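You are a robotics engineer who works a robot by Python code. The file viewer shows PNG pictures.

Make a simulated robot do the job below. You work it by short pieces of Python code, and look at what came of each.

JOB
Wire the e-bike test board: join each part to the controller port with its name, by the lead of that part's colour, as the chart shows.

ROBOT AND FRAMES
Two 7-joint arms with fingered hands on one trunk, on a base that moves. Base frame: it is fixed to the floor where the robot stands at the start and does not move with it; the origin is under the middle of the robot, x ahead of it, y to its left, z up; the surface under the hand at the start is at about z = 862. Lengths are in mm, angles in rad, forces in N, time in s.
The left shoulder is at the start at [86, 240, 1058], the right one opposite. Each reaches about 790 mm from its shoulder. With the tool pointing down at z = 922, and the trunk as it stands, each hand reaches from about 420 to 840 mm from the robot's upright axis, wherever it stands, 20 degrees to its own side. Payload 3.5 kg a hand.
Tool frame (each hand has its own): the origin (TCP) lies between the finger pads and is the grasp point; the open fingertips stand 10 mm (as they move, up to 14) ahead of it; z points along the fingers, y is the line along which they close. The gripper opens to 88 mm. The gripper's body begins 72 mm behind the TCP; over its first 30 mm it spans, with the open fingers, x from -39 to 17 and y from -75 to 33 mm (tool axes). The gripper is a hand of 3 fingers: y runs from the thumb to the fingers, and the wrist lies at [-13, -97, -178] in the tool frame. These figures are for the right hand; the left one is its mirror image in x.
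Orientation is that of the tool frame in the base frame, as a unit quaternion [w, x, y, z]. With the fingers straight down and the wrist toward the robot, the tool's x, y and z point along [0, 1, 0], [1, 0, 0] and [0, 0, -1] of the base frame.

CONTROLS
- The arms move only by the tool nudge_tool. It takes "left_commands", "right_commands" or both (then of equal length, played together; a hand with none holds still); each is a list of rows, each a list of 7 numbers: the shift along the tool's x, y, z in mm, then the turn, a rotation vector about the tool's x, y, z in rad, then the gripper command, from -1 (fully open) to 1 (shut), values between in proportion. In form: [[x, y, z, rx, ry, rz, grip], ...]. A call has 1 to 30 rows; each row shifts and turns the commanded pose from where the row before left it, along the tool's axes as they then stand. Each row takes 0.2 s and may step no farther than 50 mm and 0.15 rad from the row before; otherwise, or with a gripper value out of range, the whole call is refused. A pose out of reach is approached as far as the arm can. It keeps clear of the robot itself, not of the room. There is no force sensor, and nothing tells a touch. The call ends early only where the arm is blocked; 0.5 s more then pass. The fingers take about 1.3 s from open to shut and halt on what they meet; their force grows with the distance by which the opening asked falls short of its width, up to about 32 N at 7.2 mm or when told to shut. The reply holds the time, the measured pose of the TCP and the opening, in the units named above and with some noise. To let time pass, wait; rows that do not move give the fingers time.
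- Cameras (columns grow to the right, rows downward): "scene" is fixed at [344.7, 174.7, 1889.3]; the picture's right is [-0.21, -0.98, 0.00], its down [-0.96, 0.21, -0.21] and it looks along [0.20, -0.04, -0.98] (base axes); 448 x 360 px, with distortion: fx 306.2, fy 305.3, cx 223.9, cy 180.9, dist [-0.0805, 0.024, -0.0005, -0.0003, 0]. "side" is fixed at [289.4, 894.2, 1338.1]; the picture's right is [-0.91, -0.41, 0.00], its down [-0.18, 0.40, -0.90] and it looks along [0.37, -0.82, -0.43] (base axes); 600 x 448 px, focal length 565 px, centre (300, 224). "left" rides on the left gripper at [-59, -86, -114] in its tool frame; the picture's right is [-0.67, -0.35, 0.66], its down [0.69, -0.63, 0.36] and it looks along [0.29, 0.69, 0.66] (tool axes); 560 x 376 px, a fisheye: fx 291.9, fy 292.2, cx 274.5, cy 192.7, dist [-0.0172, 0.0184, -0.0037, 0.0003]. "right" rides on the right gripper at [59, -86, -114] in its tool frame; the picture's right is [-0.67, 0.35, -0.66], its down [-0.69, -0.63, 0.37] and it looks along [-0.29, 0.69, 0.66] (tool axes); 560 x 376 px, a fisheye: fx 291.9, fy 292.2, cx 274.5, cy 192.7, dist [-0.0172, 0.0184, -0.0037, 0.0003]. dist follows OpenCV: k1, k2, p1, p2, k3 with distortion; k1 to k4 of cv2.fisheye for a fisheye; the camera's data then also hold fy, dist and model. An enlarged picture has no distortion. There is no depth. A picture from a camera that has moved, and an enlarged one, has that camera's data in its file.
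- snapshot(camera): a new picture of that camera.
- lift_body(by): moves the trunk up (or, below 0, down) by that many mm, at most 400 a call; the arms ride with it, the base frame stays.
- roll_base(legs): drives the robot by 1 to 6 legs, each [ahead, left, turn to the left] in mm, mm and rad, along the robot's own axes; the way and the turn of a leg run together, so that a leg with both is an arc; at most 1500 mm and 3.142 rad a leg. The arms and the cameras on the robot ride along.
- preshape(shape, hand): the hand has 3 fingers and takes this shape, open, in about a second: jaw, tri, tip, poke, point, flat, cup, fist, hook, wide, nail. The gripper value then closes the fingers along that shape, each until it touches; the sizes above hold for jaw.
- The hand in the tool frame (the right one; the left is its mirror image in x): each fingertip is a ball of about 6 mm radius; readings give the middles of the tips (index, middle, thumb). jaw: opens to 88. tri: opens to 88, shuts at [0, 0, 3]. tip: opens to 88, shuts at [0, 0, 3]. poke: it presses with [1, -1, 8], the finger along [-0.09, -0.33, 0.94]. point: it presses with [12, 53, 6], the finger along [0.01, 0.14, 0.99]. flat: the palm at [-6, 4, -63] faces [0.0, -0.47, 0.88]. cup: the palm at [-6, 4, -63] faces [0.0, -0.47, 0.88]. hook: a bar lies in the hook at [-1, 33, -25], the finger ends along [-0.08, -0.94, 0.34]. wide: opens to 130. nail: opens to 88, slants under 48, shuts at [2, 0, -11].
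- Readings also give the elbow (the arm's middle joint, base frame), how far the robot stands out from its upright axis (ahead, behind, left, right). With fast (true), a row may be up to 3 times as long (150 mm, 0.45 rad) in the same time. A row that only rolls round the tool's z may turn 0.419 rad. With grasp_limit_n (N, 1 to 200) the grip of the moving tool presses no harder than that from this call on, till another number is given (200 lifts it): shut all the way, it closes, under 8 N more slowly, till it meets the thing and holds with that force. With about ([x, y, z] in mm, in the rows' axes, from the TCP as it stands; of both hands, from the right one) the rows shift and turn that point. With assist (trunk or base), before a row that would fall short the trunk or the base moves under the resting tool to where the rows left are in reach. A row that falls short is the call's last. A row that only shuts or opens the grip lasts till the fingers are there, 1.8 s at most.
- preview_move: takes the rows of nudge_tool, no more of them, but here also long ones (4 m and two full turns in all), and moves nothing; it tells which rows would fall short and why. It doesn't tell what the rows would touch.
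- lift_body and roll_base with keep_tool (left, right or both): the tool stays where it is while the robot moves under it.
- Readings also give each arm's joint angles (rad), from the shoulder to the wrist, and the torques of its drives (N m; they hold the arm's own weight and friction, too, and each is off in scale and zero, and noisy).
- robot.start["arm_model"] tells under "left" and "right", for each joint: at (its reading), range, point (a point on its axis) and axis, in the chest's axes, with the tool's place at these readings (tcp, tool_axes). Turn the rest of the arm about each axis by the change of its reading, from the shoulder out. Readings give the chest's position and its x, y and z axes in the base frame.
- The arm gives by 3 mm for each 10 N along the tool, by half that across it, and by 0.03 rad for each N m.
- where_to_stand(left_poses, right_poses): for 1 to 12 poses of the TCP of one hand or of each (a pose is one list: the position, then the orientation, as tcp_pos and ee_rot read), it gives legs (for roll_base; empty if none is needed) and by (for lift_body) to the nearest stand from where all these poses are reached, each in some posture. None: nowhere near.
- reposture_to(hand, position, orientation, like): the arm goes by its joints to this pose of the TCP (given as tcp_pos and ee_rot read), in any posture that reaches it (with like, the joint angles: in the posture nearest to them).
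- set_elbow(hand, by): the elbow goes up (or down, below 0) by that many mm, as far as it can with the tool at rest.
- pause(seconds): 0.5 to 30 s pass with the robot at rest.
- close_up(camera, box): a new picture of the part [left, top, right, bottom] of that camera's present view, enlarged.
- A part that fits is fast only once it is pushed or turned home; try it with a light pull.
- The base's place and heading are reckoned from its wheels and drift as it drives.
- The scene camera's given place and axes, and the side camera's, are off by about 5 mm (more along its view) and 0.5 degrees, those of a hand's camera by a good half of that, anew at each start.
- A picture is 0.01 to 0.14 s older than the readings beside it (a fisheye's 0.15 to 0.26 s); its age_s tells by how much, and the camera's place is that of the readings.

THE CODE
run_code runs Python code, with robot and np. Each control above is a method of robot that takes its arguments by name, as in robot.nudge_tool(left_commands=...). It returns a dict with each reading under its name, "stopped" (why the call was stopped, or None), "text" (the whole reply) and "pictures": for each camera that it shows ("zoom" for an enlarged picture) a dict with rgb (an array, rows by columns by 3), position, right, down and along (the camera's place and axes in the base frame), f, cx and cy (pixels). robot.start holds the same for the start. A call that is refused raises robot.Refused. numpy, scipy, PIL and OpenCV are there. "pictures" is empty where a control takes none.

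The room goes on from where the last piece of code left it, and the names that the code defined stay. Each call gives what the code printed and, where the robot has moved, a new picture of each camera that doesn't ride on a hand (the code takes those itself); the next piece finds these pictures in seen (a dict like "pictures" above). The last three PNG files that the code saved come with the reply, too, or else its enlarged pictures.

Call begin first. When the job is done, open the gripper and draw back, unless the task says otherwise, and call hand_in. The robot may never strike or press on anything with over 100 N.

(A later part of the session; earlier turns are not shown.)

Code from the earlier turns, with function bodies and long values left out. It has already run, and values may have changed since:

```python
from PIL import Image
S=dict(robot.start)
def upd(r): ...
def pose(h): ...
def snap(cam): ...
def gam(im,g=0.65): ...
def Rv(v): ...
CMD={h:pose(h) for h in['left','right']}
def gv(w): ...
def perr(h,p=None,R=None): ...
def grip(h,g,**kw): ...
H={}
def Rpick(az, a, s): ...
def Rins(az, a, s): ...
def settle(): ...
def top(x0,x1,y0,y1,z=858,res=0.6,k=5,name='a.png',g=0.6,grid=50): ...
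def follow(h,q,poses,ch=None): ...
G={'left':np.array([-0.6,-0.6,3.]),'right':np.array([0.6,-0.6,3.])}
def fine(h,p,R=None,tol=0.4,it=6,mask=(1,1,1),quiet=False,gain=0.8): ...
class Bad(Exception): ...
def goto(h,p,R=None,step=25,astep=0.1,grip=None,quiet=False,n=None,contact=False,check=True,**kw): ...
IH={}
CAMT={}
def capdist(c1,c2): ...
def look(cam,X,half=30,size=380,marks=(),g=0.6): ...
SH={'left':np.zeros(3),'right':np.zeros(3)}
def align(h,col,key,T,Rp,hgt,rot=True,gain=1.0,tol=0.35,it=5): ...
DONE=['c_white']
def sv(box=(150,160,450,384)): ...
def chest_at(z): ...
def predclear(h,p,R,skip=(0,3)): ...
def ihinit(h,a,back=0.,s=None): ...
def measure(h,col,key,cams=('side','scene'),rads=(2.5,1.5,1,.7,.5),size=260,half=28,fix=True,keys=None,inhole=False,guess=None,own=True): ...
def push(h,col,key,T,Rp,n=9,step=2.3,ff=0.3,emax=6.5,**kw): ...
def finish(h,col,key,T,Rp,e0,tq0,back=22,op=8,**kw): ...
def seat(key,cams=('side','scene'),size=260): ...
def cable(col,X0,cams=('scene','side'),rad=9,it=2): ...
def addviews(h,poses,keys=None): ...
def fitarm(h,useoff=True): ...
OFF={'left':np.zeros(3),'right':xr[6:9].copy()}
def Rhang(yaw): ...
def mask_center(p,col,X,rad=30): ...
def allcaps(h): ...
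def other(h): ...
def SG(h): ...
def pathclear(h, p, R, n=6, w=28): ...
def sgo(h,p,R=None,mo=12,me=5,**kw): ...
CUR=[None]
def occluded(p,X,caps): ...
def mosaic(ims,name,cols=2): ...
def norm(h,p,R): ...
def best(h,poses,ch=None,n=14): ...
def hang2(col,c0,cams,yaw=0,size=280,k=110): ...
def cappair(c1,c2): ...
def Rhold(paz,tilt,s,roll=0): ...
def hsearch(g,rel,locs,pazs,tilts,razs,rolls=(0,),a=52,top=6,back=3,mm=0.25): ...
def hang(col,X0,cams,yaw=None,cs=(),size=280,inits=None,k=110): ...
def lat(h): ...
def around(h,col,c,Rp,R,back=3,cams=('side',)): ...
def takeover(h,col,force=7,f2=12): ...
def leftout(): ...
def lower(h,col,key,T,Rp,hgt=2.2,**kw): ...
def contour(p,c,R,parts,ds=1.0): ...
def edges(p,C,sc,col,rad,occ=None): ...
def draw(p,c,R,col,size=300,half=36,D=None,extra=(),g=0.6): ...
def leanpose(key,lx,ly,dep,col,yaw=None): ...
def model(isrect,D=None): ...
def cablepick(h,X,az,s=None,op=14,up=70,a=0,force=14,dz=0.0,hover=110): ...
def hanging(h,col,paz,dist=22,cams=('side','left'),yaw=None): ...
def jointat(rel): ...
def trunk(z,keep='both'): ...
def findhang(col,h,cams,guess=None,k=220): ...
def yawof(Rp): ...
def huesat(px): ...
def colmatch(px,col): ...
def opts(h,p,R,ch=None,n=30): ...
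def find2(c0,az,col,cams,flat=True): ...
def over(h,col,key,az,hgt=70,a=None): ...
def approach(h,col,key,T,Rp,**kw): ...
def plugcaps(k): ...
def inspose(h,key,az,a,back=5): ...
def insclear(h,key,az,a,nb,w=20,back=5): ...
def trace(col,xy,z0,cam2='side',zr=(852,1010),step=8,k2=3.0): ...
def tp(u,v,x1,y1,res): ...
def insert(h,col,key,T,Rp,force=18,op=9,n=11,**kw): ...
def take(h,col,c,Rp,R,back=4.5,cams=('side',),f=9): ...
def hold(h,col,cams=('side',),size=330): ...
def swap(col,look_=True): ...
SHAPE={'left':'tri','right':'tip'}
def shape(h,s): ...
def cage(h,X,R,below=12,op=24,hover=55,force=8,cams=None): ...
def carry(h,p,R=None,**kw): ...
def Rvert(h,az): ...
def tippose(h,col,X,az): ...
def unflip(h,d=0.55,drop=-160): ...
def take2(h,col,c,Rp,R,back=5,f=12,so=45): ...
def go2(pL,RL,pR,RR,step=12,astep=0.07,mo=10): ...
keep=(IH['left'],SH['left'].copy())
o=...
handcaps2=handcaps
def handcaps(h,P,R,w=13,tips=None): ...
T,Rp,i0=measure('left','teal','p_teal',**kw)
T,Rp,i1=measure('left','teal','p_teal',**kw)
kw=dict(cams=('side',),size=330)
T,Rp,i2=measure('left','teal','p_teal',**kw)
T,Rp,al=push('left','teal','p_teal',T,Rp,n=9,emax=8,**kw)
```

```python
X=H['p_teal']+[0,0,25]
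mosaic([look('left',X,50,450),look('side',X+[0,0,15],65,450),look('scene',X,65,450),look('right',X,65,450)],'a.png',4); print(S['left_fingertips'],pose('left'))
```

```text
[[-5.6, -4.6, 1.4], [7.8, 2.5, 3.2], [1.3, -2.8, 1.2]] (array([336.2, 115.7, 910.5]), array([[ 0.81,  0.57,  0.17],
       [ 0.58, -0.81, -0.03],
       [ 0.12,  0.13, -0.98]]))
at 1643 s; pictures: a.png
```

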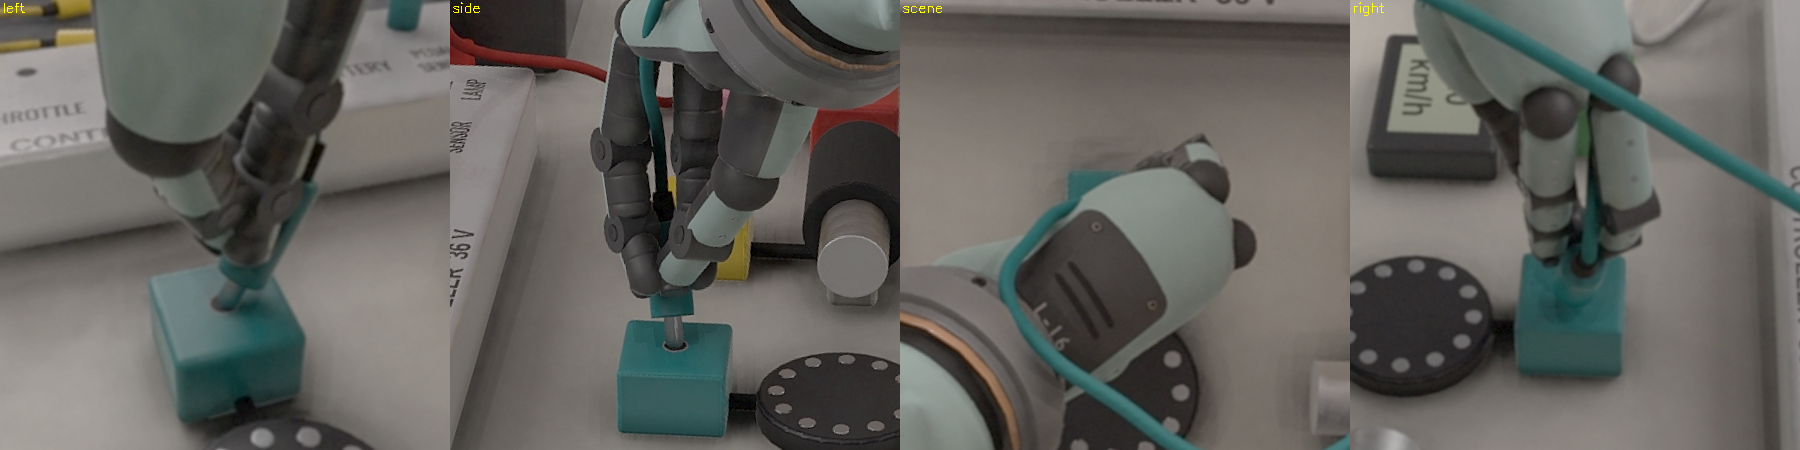

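```python
top(200,480,-120,220,z=980,res=0.5); Image.fromarray(sv((420,130,600,300))).save('b.png'); Image.fromarray(gam(snap('right'),0.6)).save('c.png')
```

```text
at 1643 s; pictures: a.png, b.png, c.png
```

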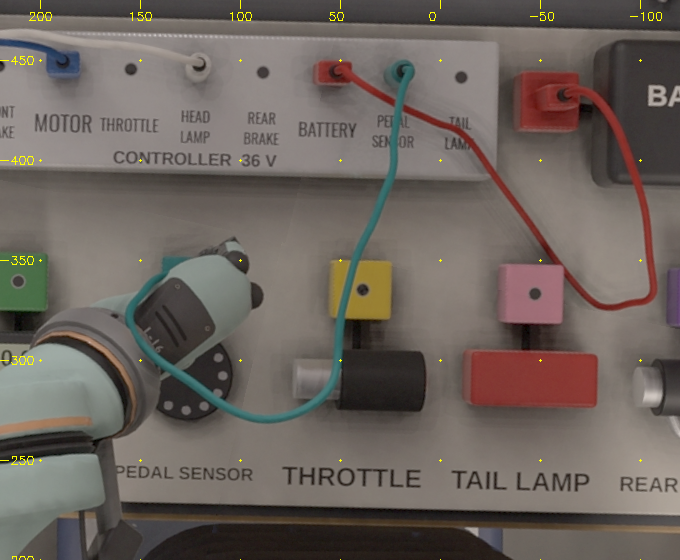

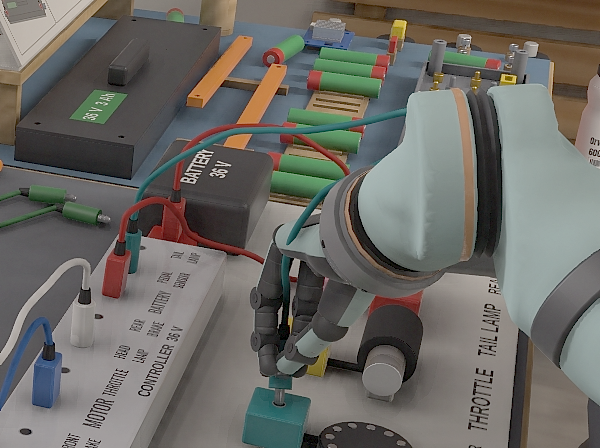

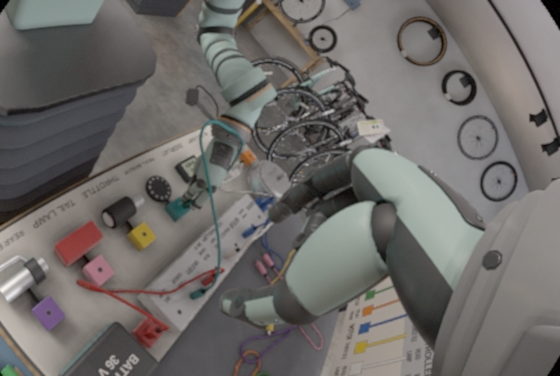

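```python
pts=[tp(u,v,480,220,0.5) for u,v in[(160,272),(138,292),(131,320),(145,350),(180,380),(220,408),(265,420),(305,411),(332,390),(341,345),(349,290),(362,245),(386,195),(394,150),(398,105),(407,75)]]
L,im=trace('teal',pts,980,cam2='right',zr=(900,1100),k2=2.2); Image.fromarray(im).save('a.png')
s=np.r_[0,np.cumsum(np.linalg.norm(np.diff(L,axis=0),axis=1))]; print([(i,int(s[i]),*L[i].round(0).tolist()) for i in range(0,len(L),3)])
```

```text
[(0, 0, 344.0, 141.0, 1002.0), (3, 40, 326.0, 155.0, 1033.0), (6, 65, 306.0, 147.0, 1046.0), (9, 88, 292.0, 130.0, 1050.0), (12, 111, 281.0, 112.0, 1055.0), (15, 136, 277.0, 90.0, 1053.0), (18, 160, 285.0, 69.0, 1051.0), (21, 183, 304.0, 60.0, 1044.0), (24, 208, 327.0, 55.0, 1034.0), (27, 234, 349.0, 48.0, 1024.0), (30, 259, 371.0, 38.0, 1016.0), (33, 286, 393.0, 29.0, 1006.0), (36, 317, 418.0, 23.0, 988.0), (39, 359, 445.0, 13.0, 958.0)]
at 1643 s; pictures: a.png
```

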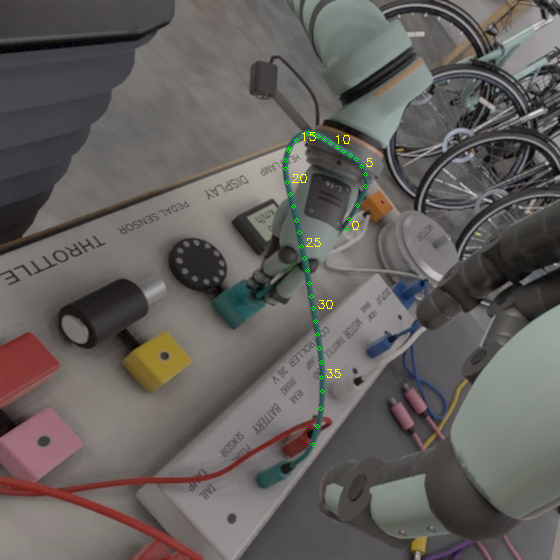

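```python
X=L[12:15].mean(0); print(X)
for az,a_,ro in((-100,0,0),(-100,-25,0),(-100,25,0),(-110,-20,20),(-110,-20,-20)):
    Rc=Rhold(az,a_,1,ro); tg=X+Rc[:,2]*12-Rc@G['right']; f=follow('right',S['right_joint angles'],[(tg-55*Rc[:,2],Rc),(tg,Rc)])
    print(az,a_,ro,Rc[:,2].round(2),[(round(float(y[0]),2),round(float(y[1]))) for y in f],pathclear('right',tg,Rc))
```

```text
[ 278.9  104.6 1057. ]
-100 0 0 [ 0.  0. -1.] [(0.61, 0), (0.61, 0)] (23.8, 166.9)
-100 -25 0 [ 0.07  0.42 -0.91] [(0.56, 0), (0.73, 0)] (21.6, 169.4)
-100 25 0 [-0.07 -0.42 -0.91] [(0.27, 0), (0.3, 0)] (9.7, 160.6)
-110 -20 20 [ 0.43  0.19 -0.88] [(0.41, 0), (0.51, 0)] (16.4, 159.7)
-110 -20 -20 [-0.21  0.42 -0.88] [(0.6, 0), (0.79, 0)] (22.7, 154.7)
at 1643 s; pictures: none, as the robot has not moved
```

```python
Rc=Rhold(-100,-18,1,-12); print(sgo('right',(320,-20,1170),Rc))
ims=cage('right',X,Rc); 
go2(CMD['left'][0]+[0,0,45],None,CMD['right'][0]+[5,0,50],None,step=6)
grip('left',gv(45)); settle(); P=pose('left')[0]
mosaic(ims+[look('left',P+[0,0,15],60,400),look('side',P+[0,0,35],85,400),look('right',P+[0,0,30],85,400)],'a.png',5); print(S['left_fingertips'])
```

```text
(188.4, 193.9)
(58.8, 211.3) ([(166.2, 'cam', 'a_c_teal'), (169.2, 'm', 'parts'), (170.2, 'm', 'parts')], 0.74, 0.0) [1.634, 0.454, -1.504, 1.588, -0.972, 1.407, 0.775]
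w 0.0
go2 25 24 0.0 0.0 [3.2 7.2]
[[-8.3, 27.7, 3.1], [7.6, 28.0, 3.2], [0.4, -28.8, 3.2]]
at 1661 s; pictures: scene, side, a.png
```

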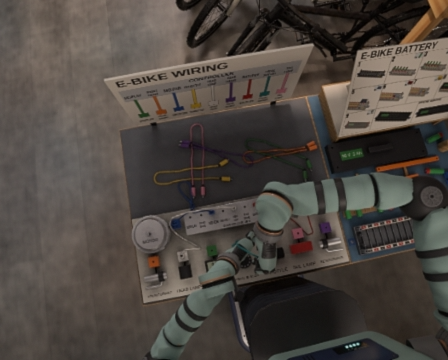

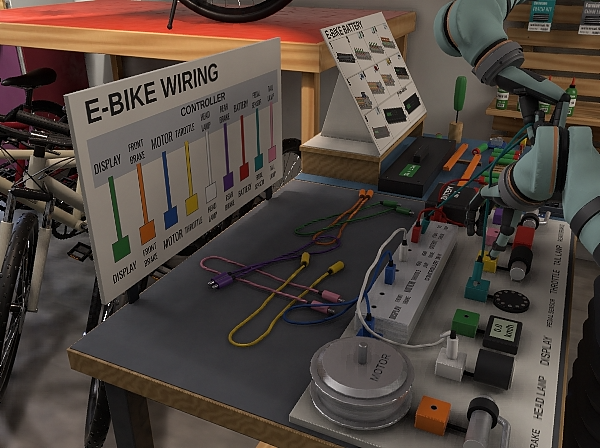

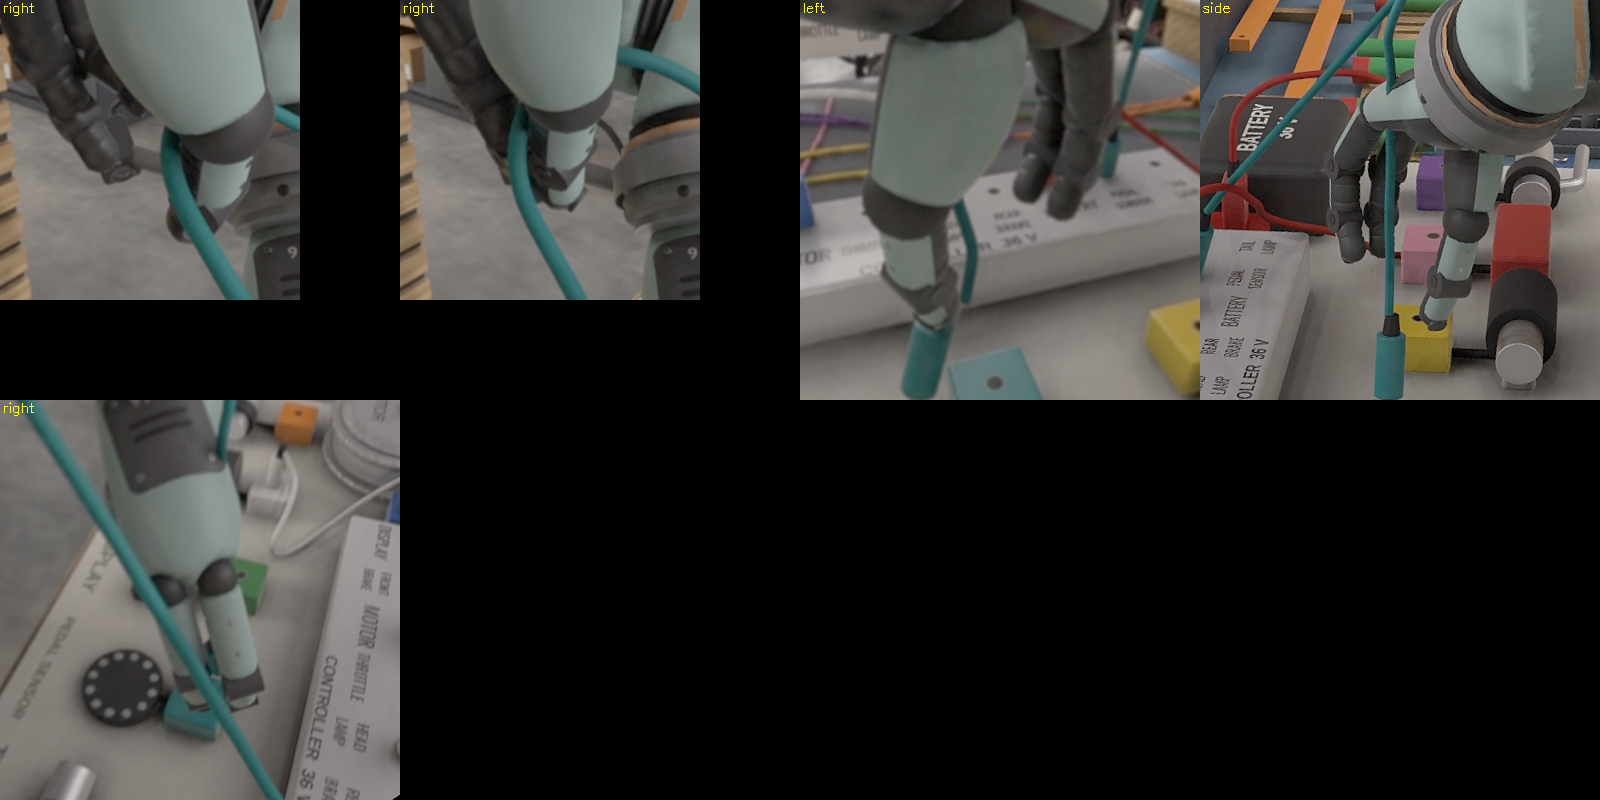

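```python
print(perr('right'),perr('left'),capdist(allcaps('left'),allcaps('right')))
go2(CMD['left'][0]+[10,0,25],None,CMD['right'][0]+[25,5,45],None,step=6); upd(robot.pause(seconds=3)); print(perr('right')[0],pose('right')[0],np.linalg.norm(pose('right')[0]-H['c_teal']-[0,0,36]))
c,Rp,ims=findhang('teal','right',('left','side','right'),guess=(360,135,950)); P=pose('left')[0]
mosaic(ims+[look('side',P+[0,0,55],110,400)],'a.png',4)
```

```text
(array([ 1.94, -3.66, -4.47]), array([0.01, 0.01, 0.  ])) (array([ 1.67, -2.11, -1.74]), array([-0.01, -0.  , -0.  ])) 24.342412582444055
go2 26 57 43.2 0.0 [4.2 1.6]
[-0.56 -1.46 -0.27] [ 305.2  110.6 1143.2] 275.4499289835875
rough [350.5 127.2 892.2] [13.2 12.3  1.5]
hang [380.7 131.7 931.6] lean [-6.7  6.2] yaw 0.2 ['23/144', '2/148', '0/212'] [array([0.8, 0.5, 0.8]), array([0., 0., 0.])]
at 1673 s; pictures: scene, side, a.png
```

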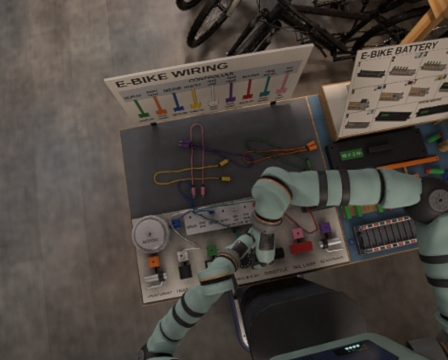

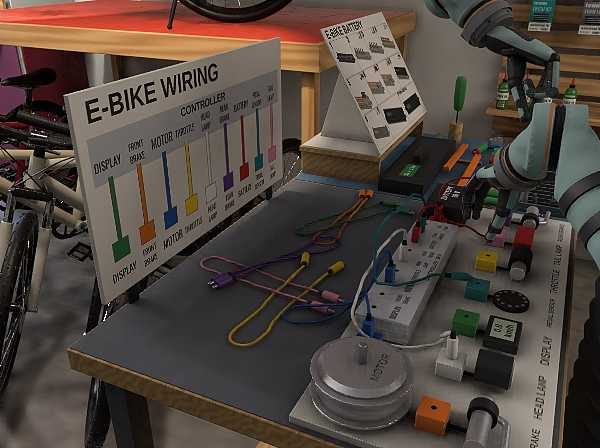

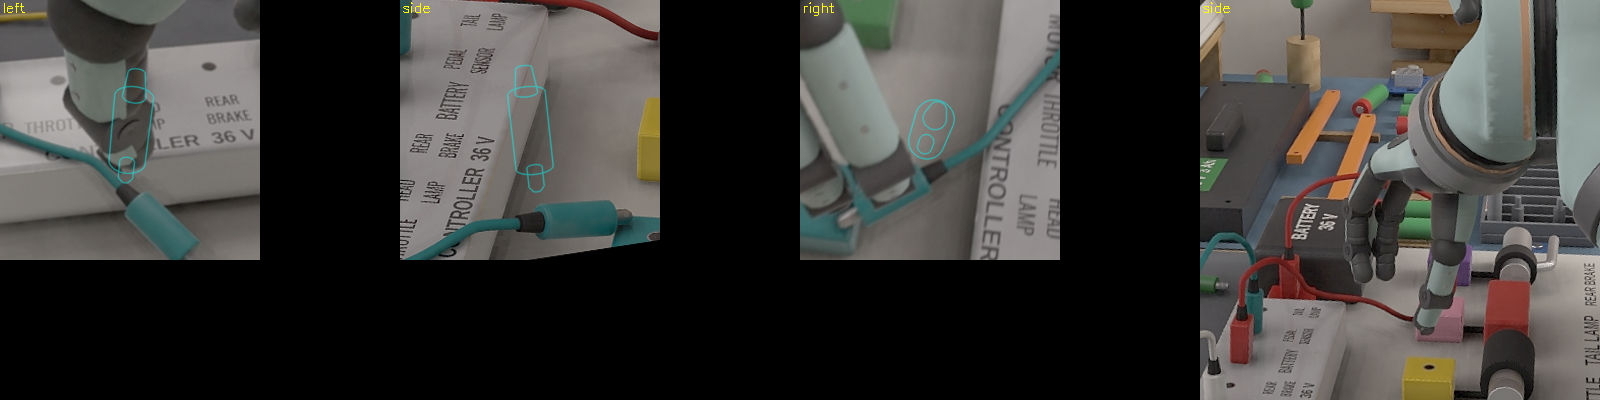

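```python
CUR[0]=None; grip('right',gv(30))
print(sgo('right',(340,-40,1190),step=15)); print(sgo('right',(400,-230,1170),Rins(-125,57,1)))
print(sgo('left',(400,200,1060),Rpick(10,10,1))); print(sgo('left',(480,420,1160),Rpick(10,15,1)))
ims=seat('c_teal')+seat('c_white')+seat('c_blue'); mosaic(ims,'c.png',6)
top(280,600,-100,330,z=900,res=0.5); Image.fromarray(sv((330,180,510,345))).save('b.png')
```

```text
(50.9, 214.5)
(190.9, 176.8)
(317.9, 82.9)
(364.5, 121.1)
c_teal shoulder-hole [-0.27  0.18  3.14] lean [ 3.7 -1.7] ['78/142', '23/92']
c_white shoulder-hole [0.06 0.04 0.32] lean [-0.3 -1.2] ['82/140', '21/90']
c_blue shoulder-hole [-0.08  0.17  0.46] lean [-0.1 -1.7] ['94/143', '47/104']
at 1688 s; pictures: scene, side, c.png, a.png, b.png
```

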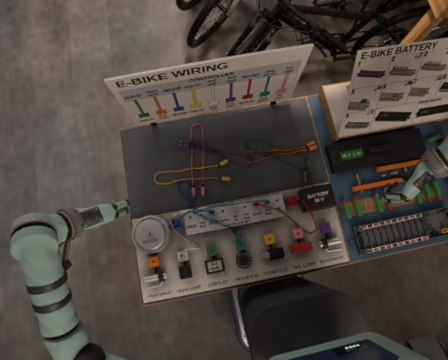

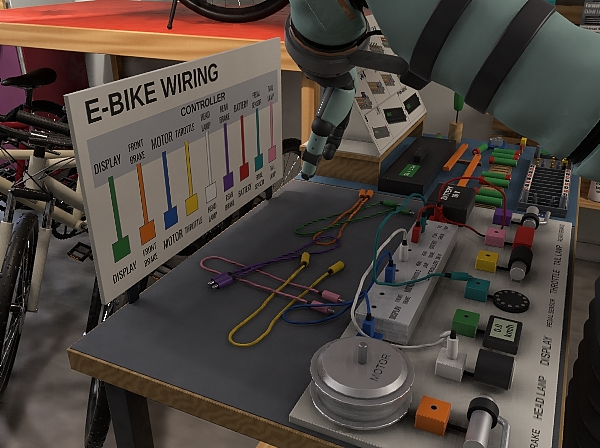

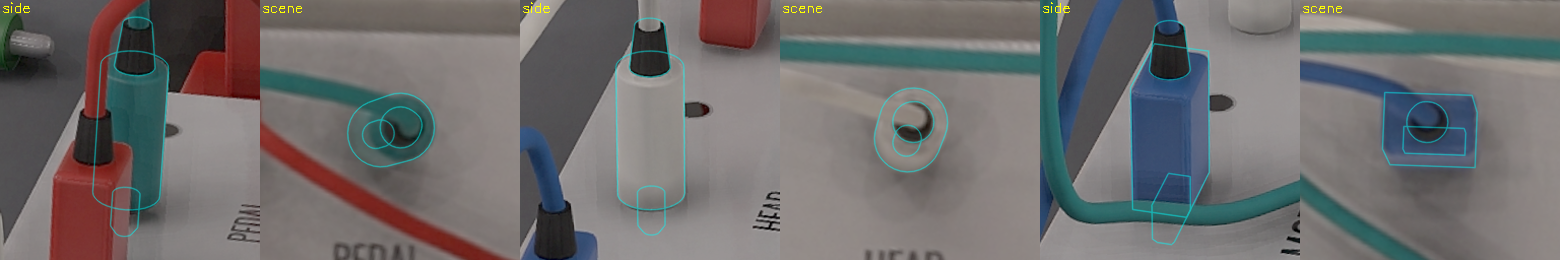

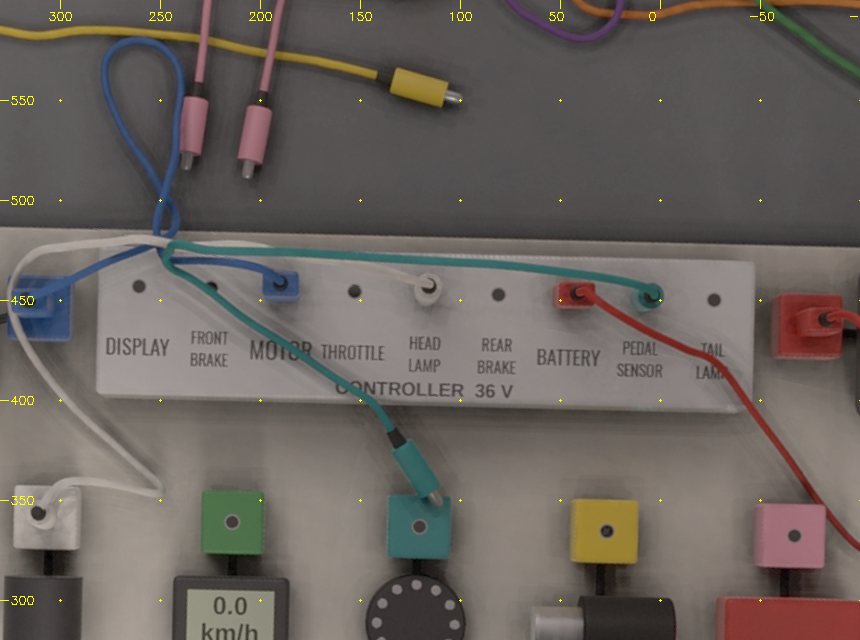

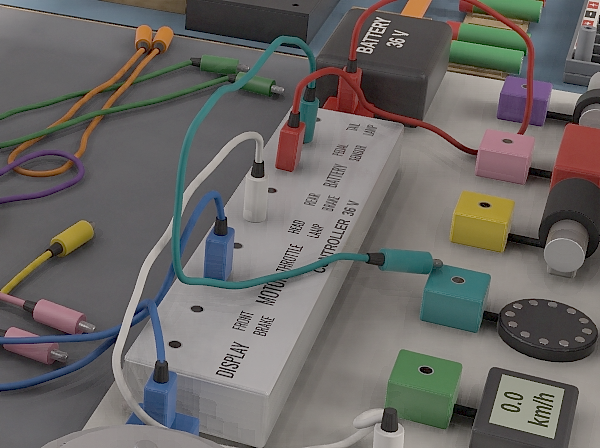

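```python
DONE.remove('c_teal')
TETH={'left':[],'right':[]}
def tethcheck(h,p,po=None):
    for a_,Lm in TETH[h]:
        A=(CMD[other(h)][0] if po is None else po) if isinstance(a_,str) else np.array(a_,float)
        d=np.linalg.norm(np.array(p,float)-A); d0=np.linalg.norm(CMD[h][0]-(CMD[other(h)][0] if isinstance(a_,str) else A))
        if d>Lm and d>d0+0.5: raise Bad('tether %s %s: %.0f > %.0f'%(h,a_,d,Lm))
goto0=goto; go20=go2
def goto(h,p,*a,**k): tethcheck(h,p); return goto0(h,p,*a,**k)
def go2(pL,RL,pR,RR,**k): tethcheck('left',pL,np.array(pR,float)); tethcheck('right',pR,np.array(pL,float)); return go20(pL,RL,pR,RR,**k)
def boot(key): return H[key]+[0,0,36]
def show(L,n=3):
    s=np.r_[0,np.cumsum(np.linalg.norm(np.diff(L,axis=0),axis=1))]; print([(i,int(s[i]),*[int(v) for v in L[i].round(0)]) for i in range(0,len(L),n)])
pts=[tp(u,v,600,330,0.5) for u,v in[(392,428),(372,400),(330,378),(280,347),(235,307),(200,283),(170,265),(166,254),(175,245),(230,250),(330,254),(450,261),(560,271),(630,281),(650,288)]]
L,im=trace('teal',pts,900,zr=(880,1030),step=6); Image.fromarray(im).save('a.png'); show(L)
```

```text
[(0, 0, 386, 134, 895), (3, 18, 400, 145, 898), (6, 36, 409, 161, 899), (9, 54, 418, 176, 901), (12, 72, 427, 191, 903), (15, 90, 439, 205, 904), (18, 109, 450, 218, 911), (21, 127, 459, 233, 918), (24, 164, 466, 243, 951), (27, 214, 463, 226, 998), (30, 235, 461, 210, 1007), (33, 251, 460, 194, 1007), (36, 268, 460, 178, 1004), (39, 285, 460, 161, 999), (42, 301, 459, 145, 996), (45, 318, 459, 129, 994), (48, 334, 458, 113, 994), (51, 350, 456, 96, 995), (54, 367, 455, 80, 994), (57, 385, 454, 63, 987), (60, 404, 453, 46, 980), (63, 425, 452, 28, 970)]
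at 1688 s; pictures: a.png
```

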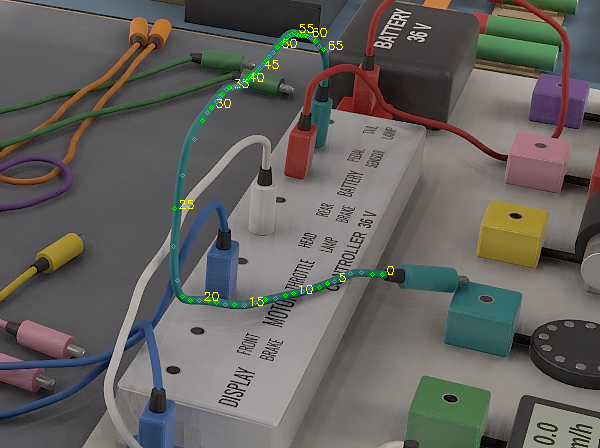

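```python
shape('right','tri'); G['right']=np.array([-0.4,0.8,3.]); grip('right',gv(22))
for tz in(1275,1185): print(tz,best('right',[(H[k]+[0,0,22],Rpick(az,0,1)) for k in('c_teal','p_teal','c_purple') for az in(-90,-110,-130)],chest_at(tz))[0].round(2))
trunk(1200)
R=Rpick(-100,0,1); tg=H['c_teal']+[0,0,13.85+3+4]-R@G['right']-OFF['right']
print(sgo('right',tg+[0,-36,110],R),S['right_joint angles'],predclear('right',tg,R))
goto('right',tg+[0,-33,0],step=10); settle()
mosaic([look('right',H['c_teal']+[0,-10,20],55,400),look('side',H['c_teal']+[0,0,30],55,400)],'a.png',2)
```

```text
1275 [-1.    0.29  0.64  0.2   0.38  0.52 -1.   -1.   -1.  ]
1185 [ 0.63  0.75  0.88  0.45  0.56  0.69 -1.    0.45  0.64]
trunk z 1206.3
(347.6, 74.0) [1.789, 0.489, -1.667, 1.115, -1.342, 2.016, 0.37] ([(3.2, 'm', 'c_teal'), (8.5, 'm', 'a_c_teal'), (14.0, 'm', 'ctrl')], 0.64, 0.0)
right at [450.5 -25.5 920.3] err [ 0.   0.8 -0.1] [ 0.2 -0.1  0.2] w 21.0
at 1699 s; pictures: scene, side, a.png
```

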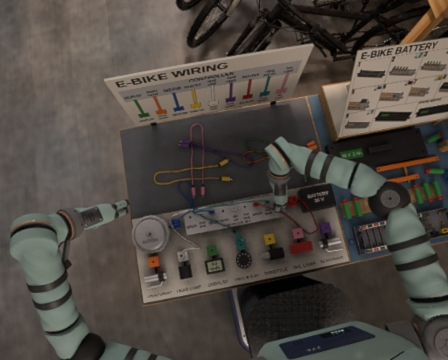

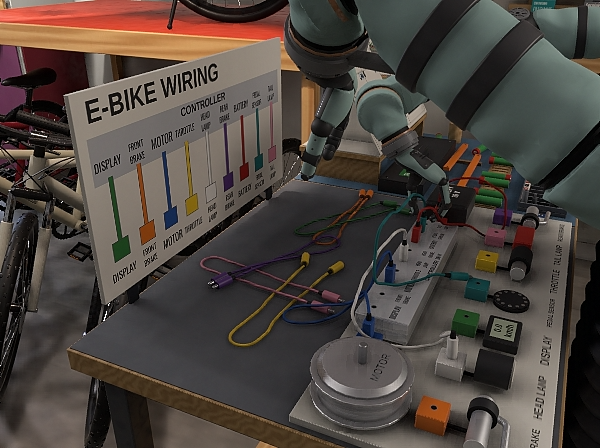

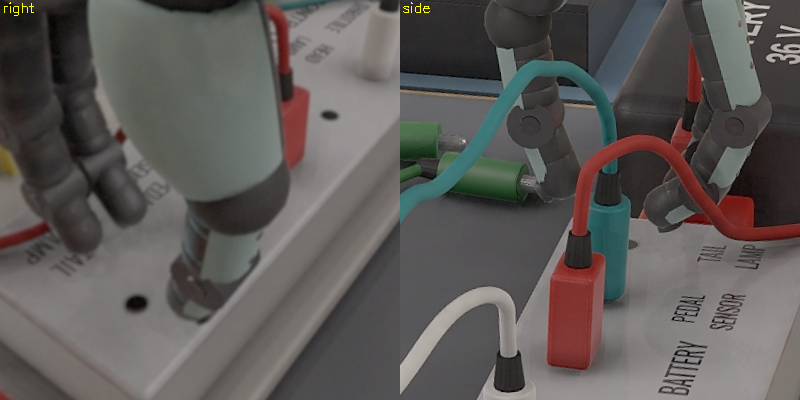

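```python
goto('right',tg+[-0.7,0.3,1],step=5,contact=True); fine('right',tg+[-0.7,0.3,1],tol=1,it=2); settle()
grip('right',1,grasp_limit_n=6); upd(robot.pause(seconds=1)); grip('right',1,grasp_limit_n=12); settle(); print(S['right_grip_width'],S['right_fingertips'])
P,RR=pose('right'); c0=H['c_teal']+[-0.5,0,16.9]; SH['right']=OFF['right'].copy(); IH['right']=(RR.T@(c0-P-SH['right']),RR.T@Rhang(0)); CUR[0]='c_teal'
T,Rp,ims=measure('right','teal','c_teal',inhole=True,guess=(c0,Rhang(0)),fix=False,**kw); mosaic(ims,'a.png',2)
```

```text
right at [450.4   8.2 919.5] err [ 0.6  1.2 -1.9] [ 0.2 -0.1  0.2] w 21.8
fine [2.4, 2.5] [-0.38  0.2  -2.25] cmd off [-2.11 -0.08  0.88]
0.1 [[8.3, 3.9, 3.1], [-7.1, 7.9, 4.3], [-0.2, -9.4, 3.6]]
tip [ 0.3 -0.1 -5.9] lean [ 2.1 -0.8] 46/125 62/142 a=89 ct [-0.5 -0.6  6.8] sh [0.4 1.  0.9][] w 0.1 err [ 1.8  0.3 -2.9] tq 12.6
at 1706 s; pictures: scene, side, a.png
```

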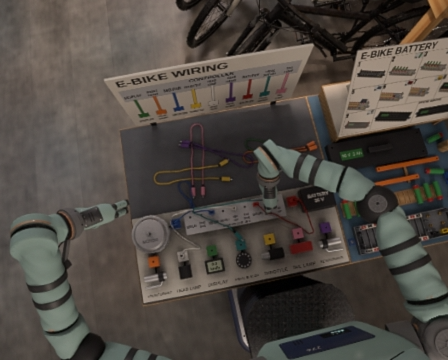

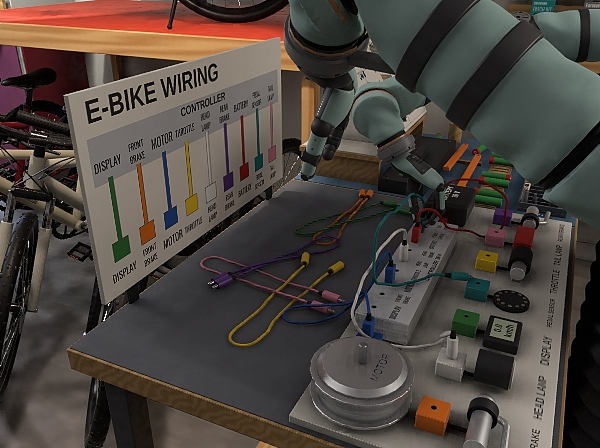

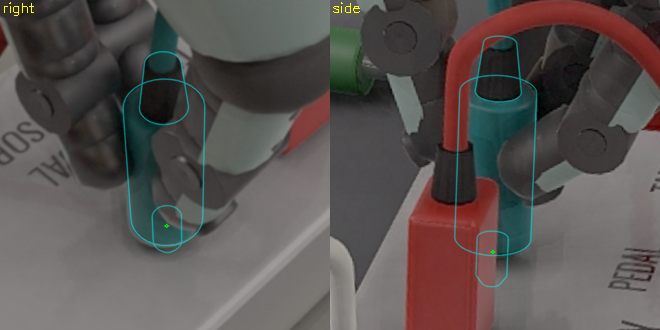

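```python
e0=perr('right')[0][2]
T,Rp,al=push('right','teal','c_teal',T,Rp,n=5,emax=8,**kw); print(S['right_fingertips'])
ims=al[-1]
if H['c_teal'][2]-T[2]>7.9:
    ok,i2=finish('right','teal','c_teal',T,Rp,e0+1.5,0,op=10,**kw); ims+=i2; print(ok)
mosaic(ims,'a.png',4)
```

```text
tip [ 0.3 -0.  -5.9] lean [ 2.6 -0.4] 42/125 62/143 a=90 ct [-0.2 -0.5  6.5] sh [0.3 1.2 1. ][] w 0.2 err [ 1.3  0.5 -1. ] tq 11.2
tip [ 0.3 -0.  -6. ] lean [ 2.6 -0.5] 38/126 63/142 a=90 ct [-0.9 -0.3  6.9] sh [1.3 1.5 0.6][] w 0.2 err [-0.2 -0.4  1.9] tq 9.8
tip [ 0.4  0.1 -8.4] lean [2.7 0.2] 36/124 58/143 a=90 ct [-1.5 -1.2  8. ] sh [0.2 0.2 0.5][] w 0.2 err [-0.6  0.3  3. ] tq 10.1
depth 8.4 of 8.5
[[8.1, 3.0, 3.5], [-6.1, 8.1, 5.1], [-0.2, -9.4, 3.6]]
pull test: tip [ 0.3 -0.  -8.1] lean [ 1.  -0.3] 35/124 54/143 a=90 ct [-1.  -0.2 10.3] sh [ 0.  -0.3  0.3][] w 0.2 err [ 0.5  1.2 -2. ] tq 16.1
True
at 1722 s; pictures: scene, side, a.png
```

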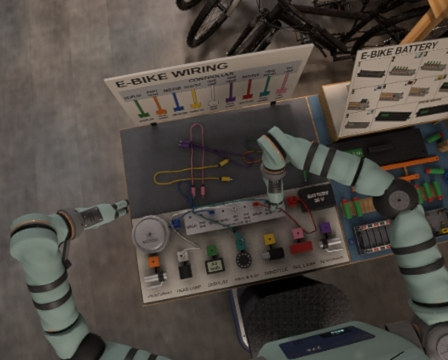

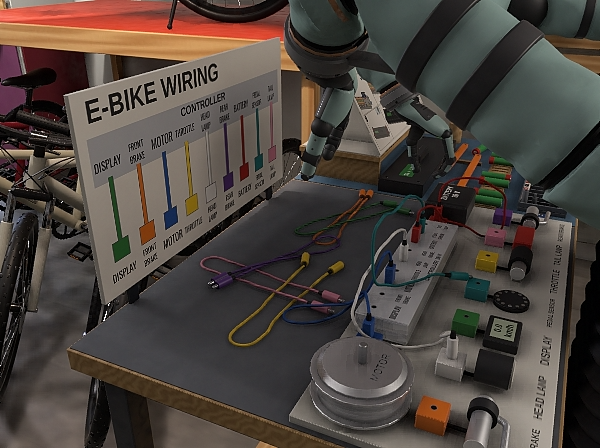

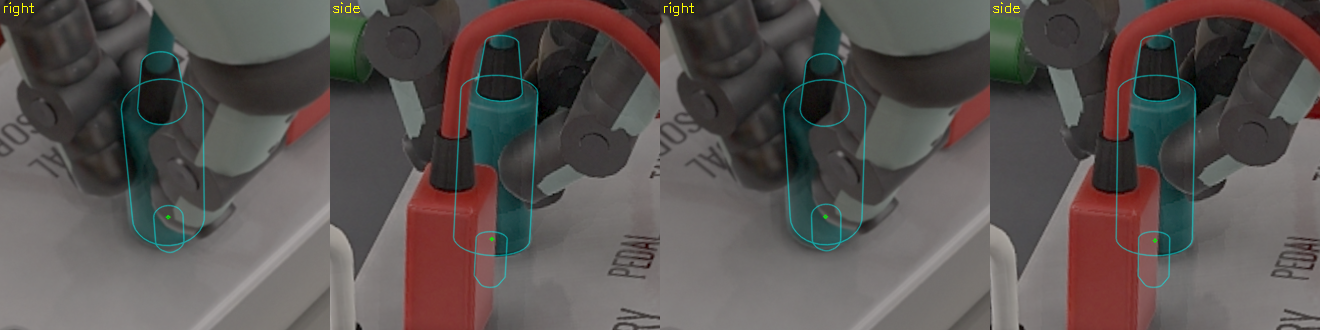

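```python
CUR[0]=None; print(sgo('right',(470,-90,1060),Rins(-110,68,1)))
Image.fromarray(sv((330,180,510,345))).save('b.png'); top(340,520,-20,290,z=900,res=0.5); mosaic(seat('c_teal'),'c.png',2)
```

```text
(340.5, 58.6)
c_teal shoulder-hole [0.03 0.08 0.71] lean [-0.  -2.3] ['55/142', '31/94']
at 1724 s; pictures: scene, side, b.png, a.png, c.png
```

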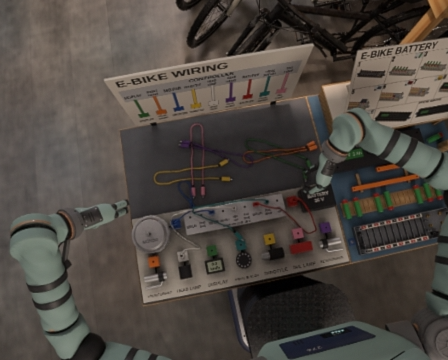

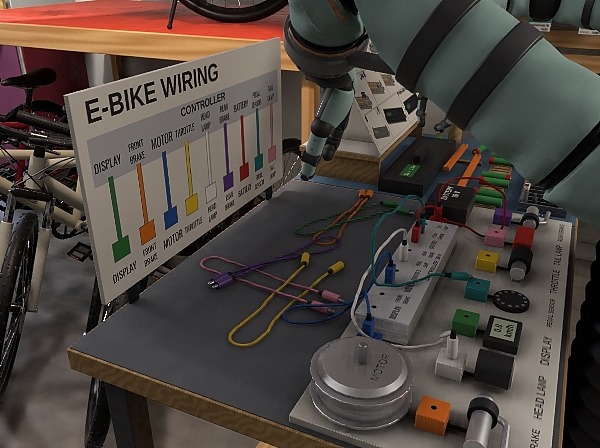

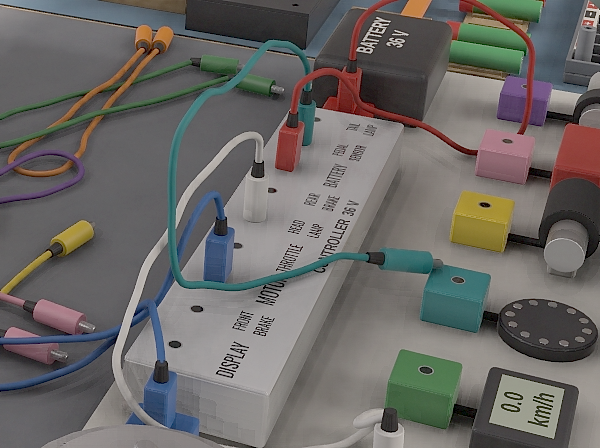

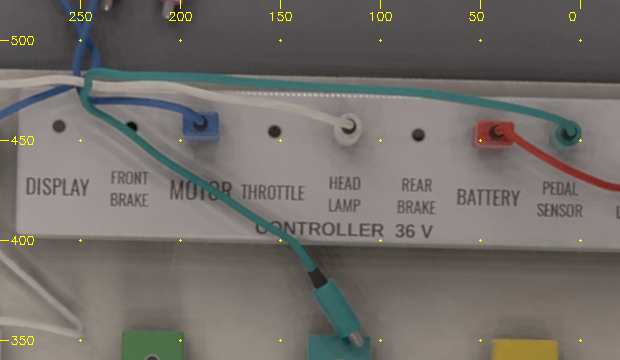

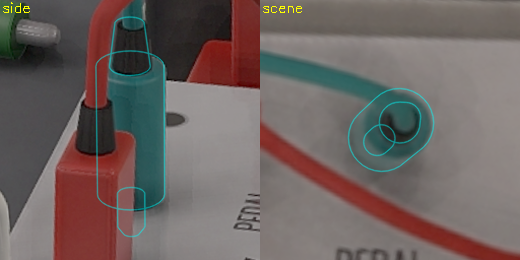

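```python
X=np.array([471,238,980.]); Rc=Rpick(-90,70,-1); grip('left',gv(28))
print(S['left_joint angles']); f=follow('left',S['left_joint angles'],[((490,380,1090),Rpick(90,-20,1)),(X-60*Rc[:,2],Rc),(X+12*Rc[:,2],Rc),((520,90,1140),Rc)]); print([(round(float(y[0]),2),round(float(y[1])),y[2].round(1)) for y in f])
Rc2=Rpick(-90,70,1); f=follow('left',S['left_joint angles'],[((490,380,1090),Rpick(-45,45,1)),(X-60*Rc2[:,2],Rc2),(X+12*Rc2[:,2],Rc2),((520,90,1140),Rc2)]); print([(round(float(y[0]),2),round(float(y[1])),y[2].round(1)) for y in f])
Rc2=Rpick(-55,70,1); f=follow('left',S['left_joint angles'],[((490,380,1090),Rpick(-45,45,1)),(X-60*Rc2[:,2],Rc2),(X+12*Rc2[:,2],Rc2),((520,90,1140),Rc2)]); print([(round(float(y[0]),2),round(float(y[1])),y[2].round(1)) for y in f])
```

```text
[0.787, 1.354, -0.105, 1.44, 2.569, -2.0, -0.513]
[(0.37, 0, array([ 0.5,  1.4, -0.1,  1.8,  1.9, -1.3,  0.9])), (0.67, 0, array([ 0.2,  0.8,  0.1,  1.7,  2.2, -1.1,  0.6])), (0.72, 0, array([ 0.2,  0.7,  0. ,  1.8,  2. , -1. ,  0.7])), (0.55, 0, array([ 0.7,  0.7, -0.3,  2. ,  1.5, -1. ,  1.5]))]
[(0.0, 57, array([ 0.8,  1.1, -0.1,  1.2,  2.9, -2.4, -1.4])), (0.0, 1059, array([ 2.5,  0.8, -2.6,  1. ,  2.9, -2.6, -2.1])), (0.0, 1302, array([ 2.8,  0.3, -2.6,  1. ,  2.9, -2.6, -1.8])), (0.0, 1334, array([ 1.8,  1.2, -1.4,  1.5,  2.9, -1.4, -2.5]))]
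[(0.0, 57, array([ 0.8,  1.1, -0.1,  1.2,  2.9, -2.4, -1.4])), (0.0, 29, array([ 0.4,  0.8,  0.1,  1.5,  2.8, -2.2, -1.9])), (0.13, 0, array([ 0.5,  0.6,  0.1,  1.4,  2.6, -2.1, -1.9])), (0.27, 0, array([ 0.9,  0.5, -0. ,  1.6,  2.4, -1.9, -1.6]))]
at 1726 s; pictures: scene, side
```

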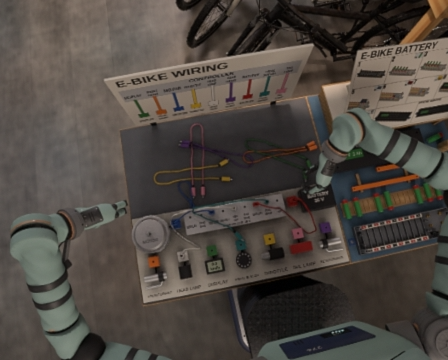

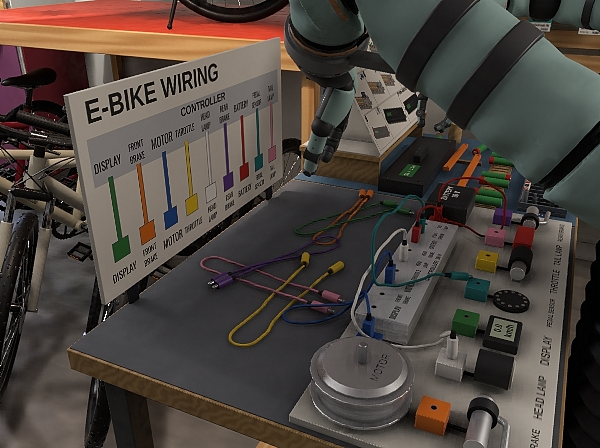

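```python
print(sgo('left',(490,380,1090),Rpick(90,-20,1))); print(sgo('left',X-55*Rc[:,2],Rc,step=15)); settle(); print(S['left_joint angles'],S['left_elbow'],predclear('left',X+10*Rc[:,2],Rc))
X2,d,ims=cable('teal',X,('left','scene'),rad=10); mosaic(ims+[look('left',X,70,300)],'a.png',3)
```

```text
(363.5, 157.7)
(352.5, 53.8)
[0.147, 0.99, -0.038, 1.714, 2.311, -0.93, 0.468] [86.8, 490.9, 1038.9] ([(36.5, 'wr2', 'shaft'), (39.2, 'wrist', 'shaft'), (39.4, 'palm', 'a_p_blue')], 0.72, 0.0)
cable [474.4 235.1 966.3] [-0.11  0.18  0.98] cond [1.34 0.46]
at 1732 s; pictures: scene, side, a.png
```

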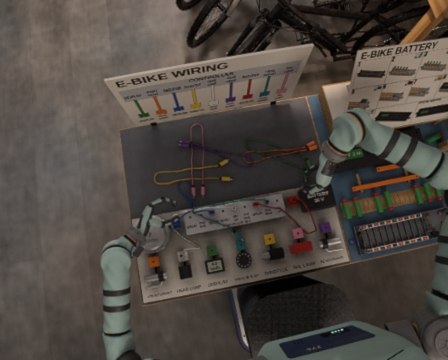

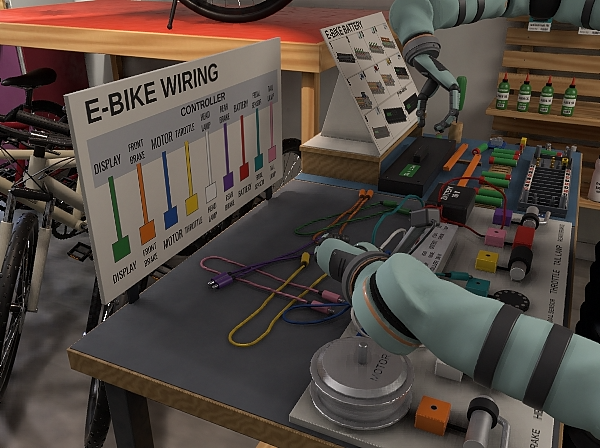

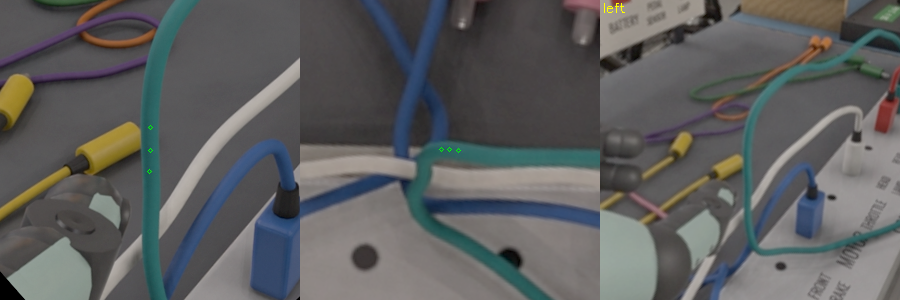

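```python
X=np.array([473,236,979.]); ims=cage('left',X,Rc,below=13,op=28,force=10)
TETH['left']=[(boot('c_teal'),238)]
print(sgo('left',(480,195,1050),Rc,step=8)); print(sgo('left',(490,125,1120),Rc,step=8)); print(sgo('left',(525,85,1138),Rc,step=6)); upd(robot.pause(seconds=3))
P=pose('left')[0]; mosaic(ims+[look('left',P,40,300),look('side',P-[0,0,110],150,300)],'a.png',4); print(S['left_joint angles'],S['left_elbow'])
```

```text
(341.9, 48.2) ([(36.6, 'wr2', 'shaft'), (38.9, 'palm', 'a_p_blue'), (39.4, 'wrist', 'shaft')], 0.72, 0.0) [0.154, 0.979, -0.063, 1.733, 2.272, -0.897, 0.478]
w 0.0
(251.8, 47.8)
(188.9, 104.7)
(166.0, 144.1)
[0.812, 0.976, -0.511, 1.955, 1.457, -0.728, 1.555] [235.5, 451.5, 1099.5]
at 1750 s; pictures: scene, side, a.png
```

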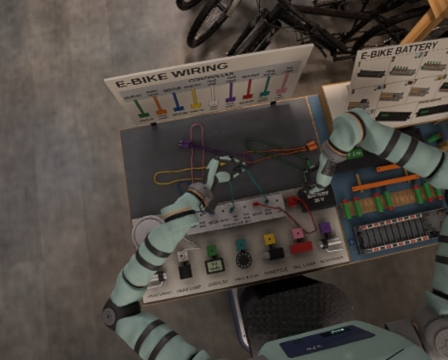

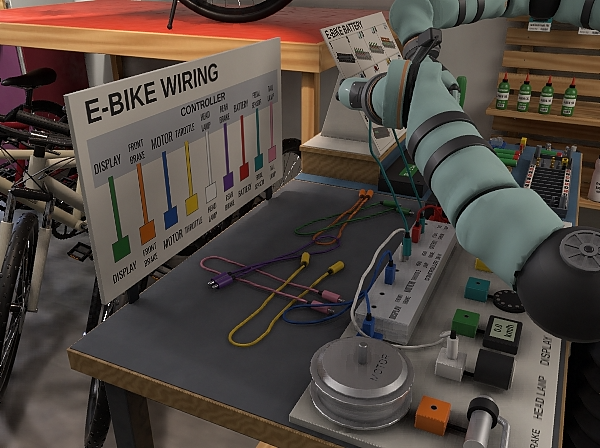

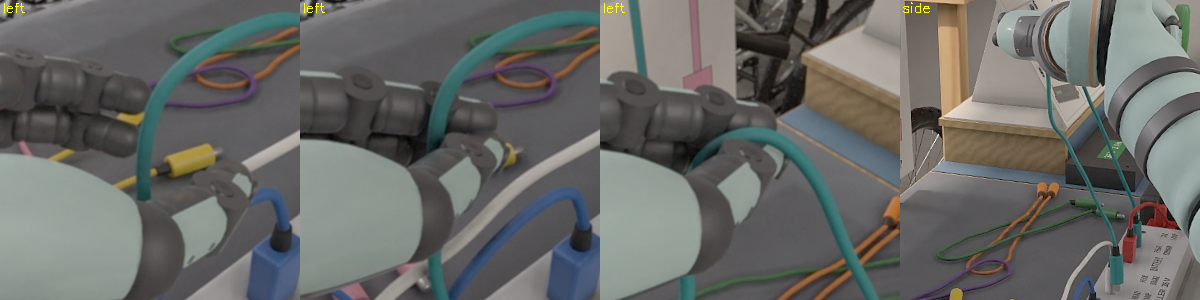

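```python
X=np.array([455,125,930.]); mosaic([look('side',X,55,400),look('scene',X,55,400),look('right',X,70,400),look('side',(470,80,1030),130,400)],'a.png',4)
```

```text
at 1750 s; pictures: a.png
```

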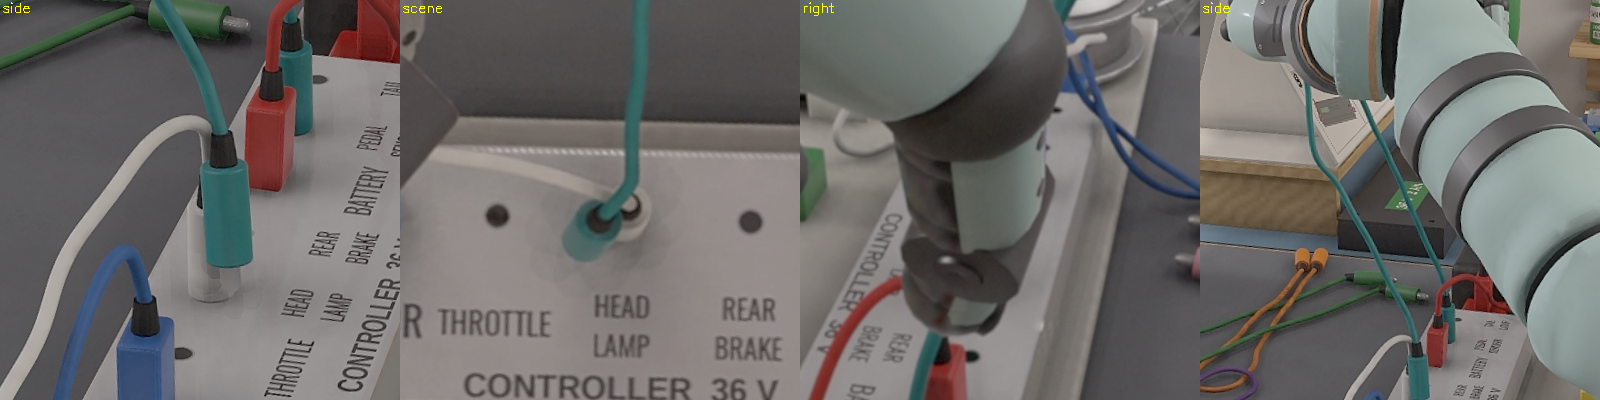

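```python
print(sgo('left',(470,78,1148),step=6)); print(sgo('left',(410,62,1152),step=5)); print(sgo('left',(372,52,1143),step=4)); upd(robot.pause(seconds=4)); print(S['left_joint angles'],S['left_elbow'])
c,Rp,ims=findhang('teal','left',('side','scene','right'),guess=(372,68,910)); mosaic(ims+[look('side',(400,60,1000),140,260)],'a.png',4)
for az in(-180,-160,-140,-120): Ri=Rins(az,68,1); p=c+[0,0,5]-Ri@G['right']; print(az,best('right',[(p,Ri)])[0].round(2),pathclear('right',p,Ri))
```

```text
(148.5, 146.2)
(133.9, 143.8)
Traceback (most recent call last):
  File "code236", line 1, in <module>
    print(sgo('left',(470,78,1148),step=6)); print(sgo('left',(410,62,1152),step=5)); print(sgo('left',(372,52,1143),step=4)); upd(robot.pause(seconds=4)); print(S['left_joint angles'],S['left_elbow'])
                                                                                            ~~~^^^^^^^^^^^^^^^^^^^^^^^^^^^^^
  File "code78", line 15, in sgo
    goto(h,p,R,quiet=True,**kw); return dm,em
    ~~~~^^^^^^^^^^^^^^^^^^^^^^^
  File "code227", line 9, in goto
    def goto(h,p,*a,**k): tethcheck(h,p); return goto0(h,p,*a,**k)
                                                 ~~~~~^^^^^^^^^^^^
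  File "code20", line 19, in goto
    if not contact and (np.linalg.norm(e)>5 or np.linalg.norm(w)>0.03): raise Bad('big error %s %s'%(e,np.degrees(w)))
                                                                        ^^^^^^^^^^^^^^^^^^^^^^^^^^^^^^^^^^^^^^^^^^^^^^
Bad: big error [ 5.4  1.9 -0.3] [-0.08  0.08 -0.45]
at 1759 s; pictures: scene, side
```

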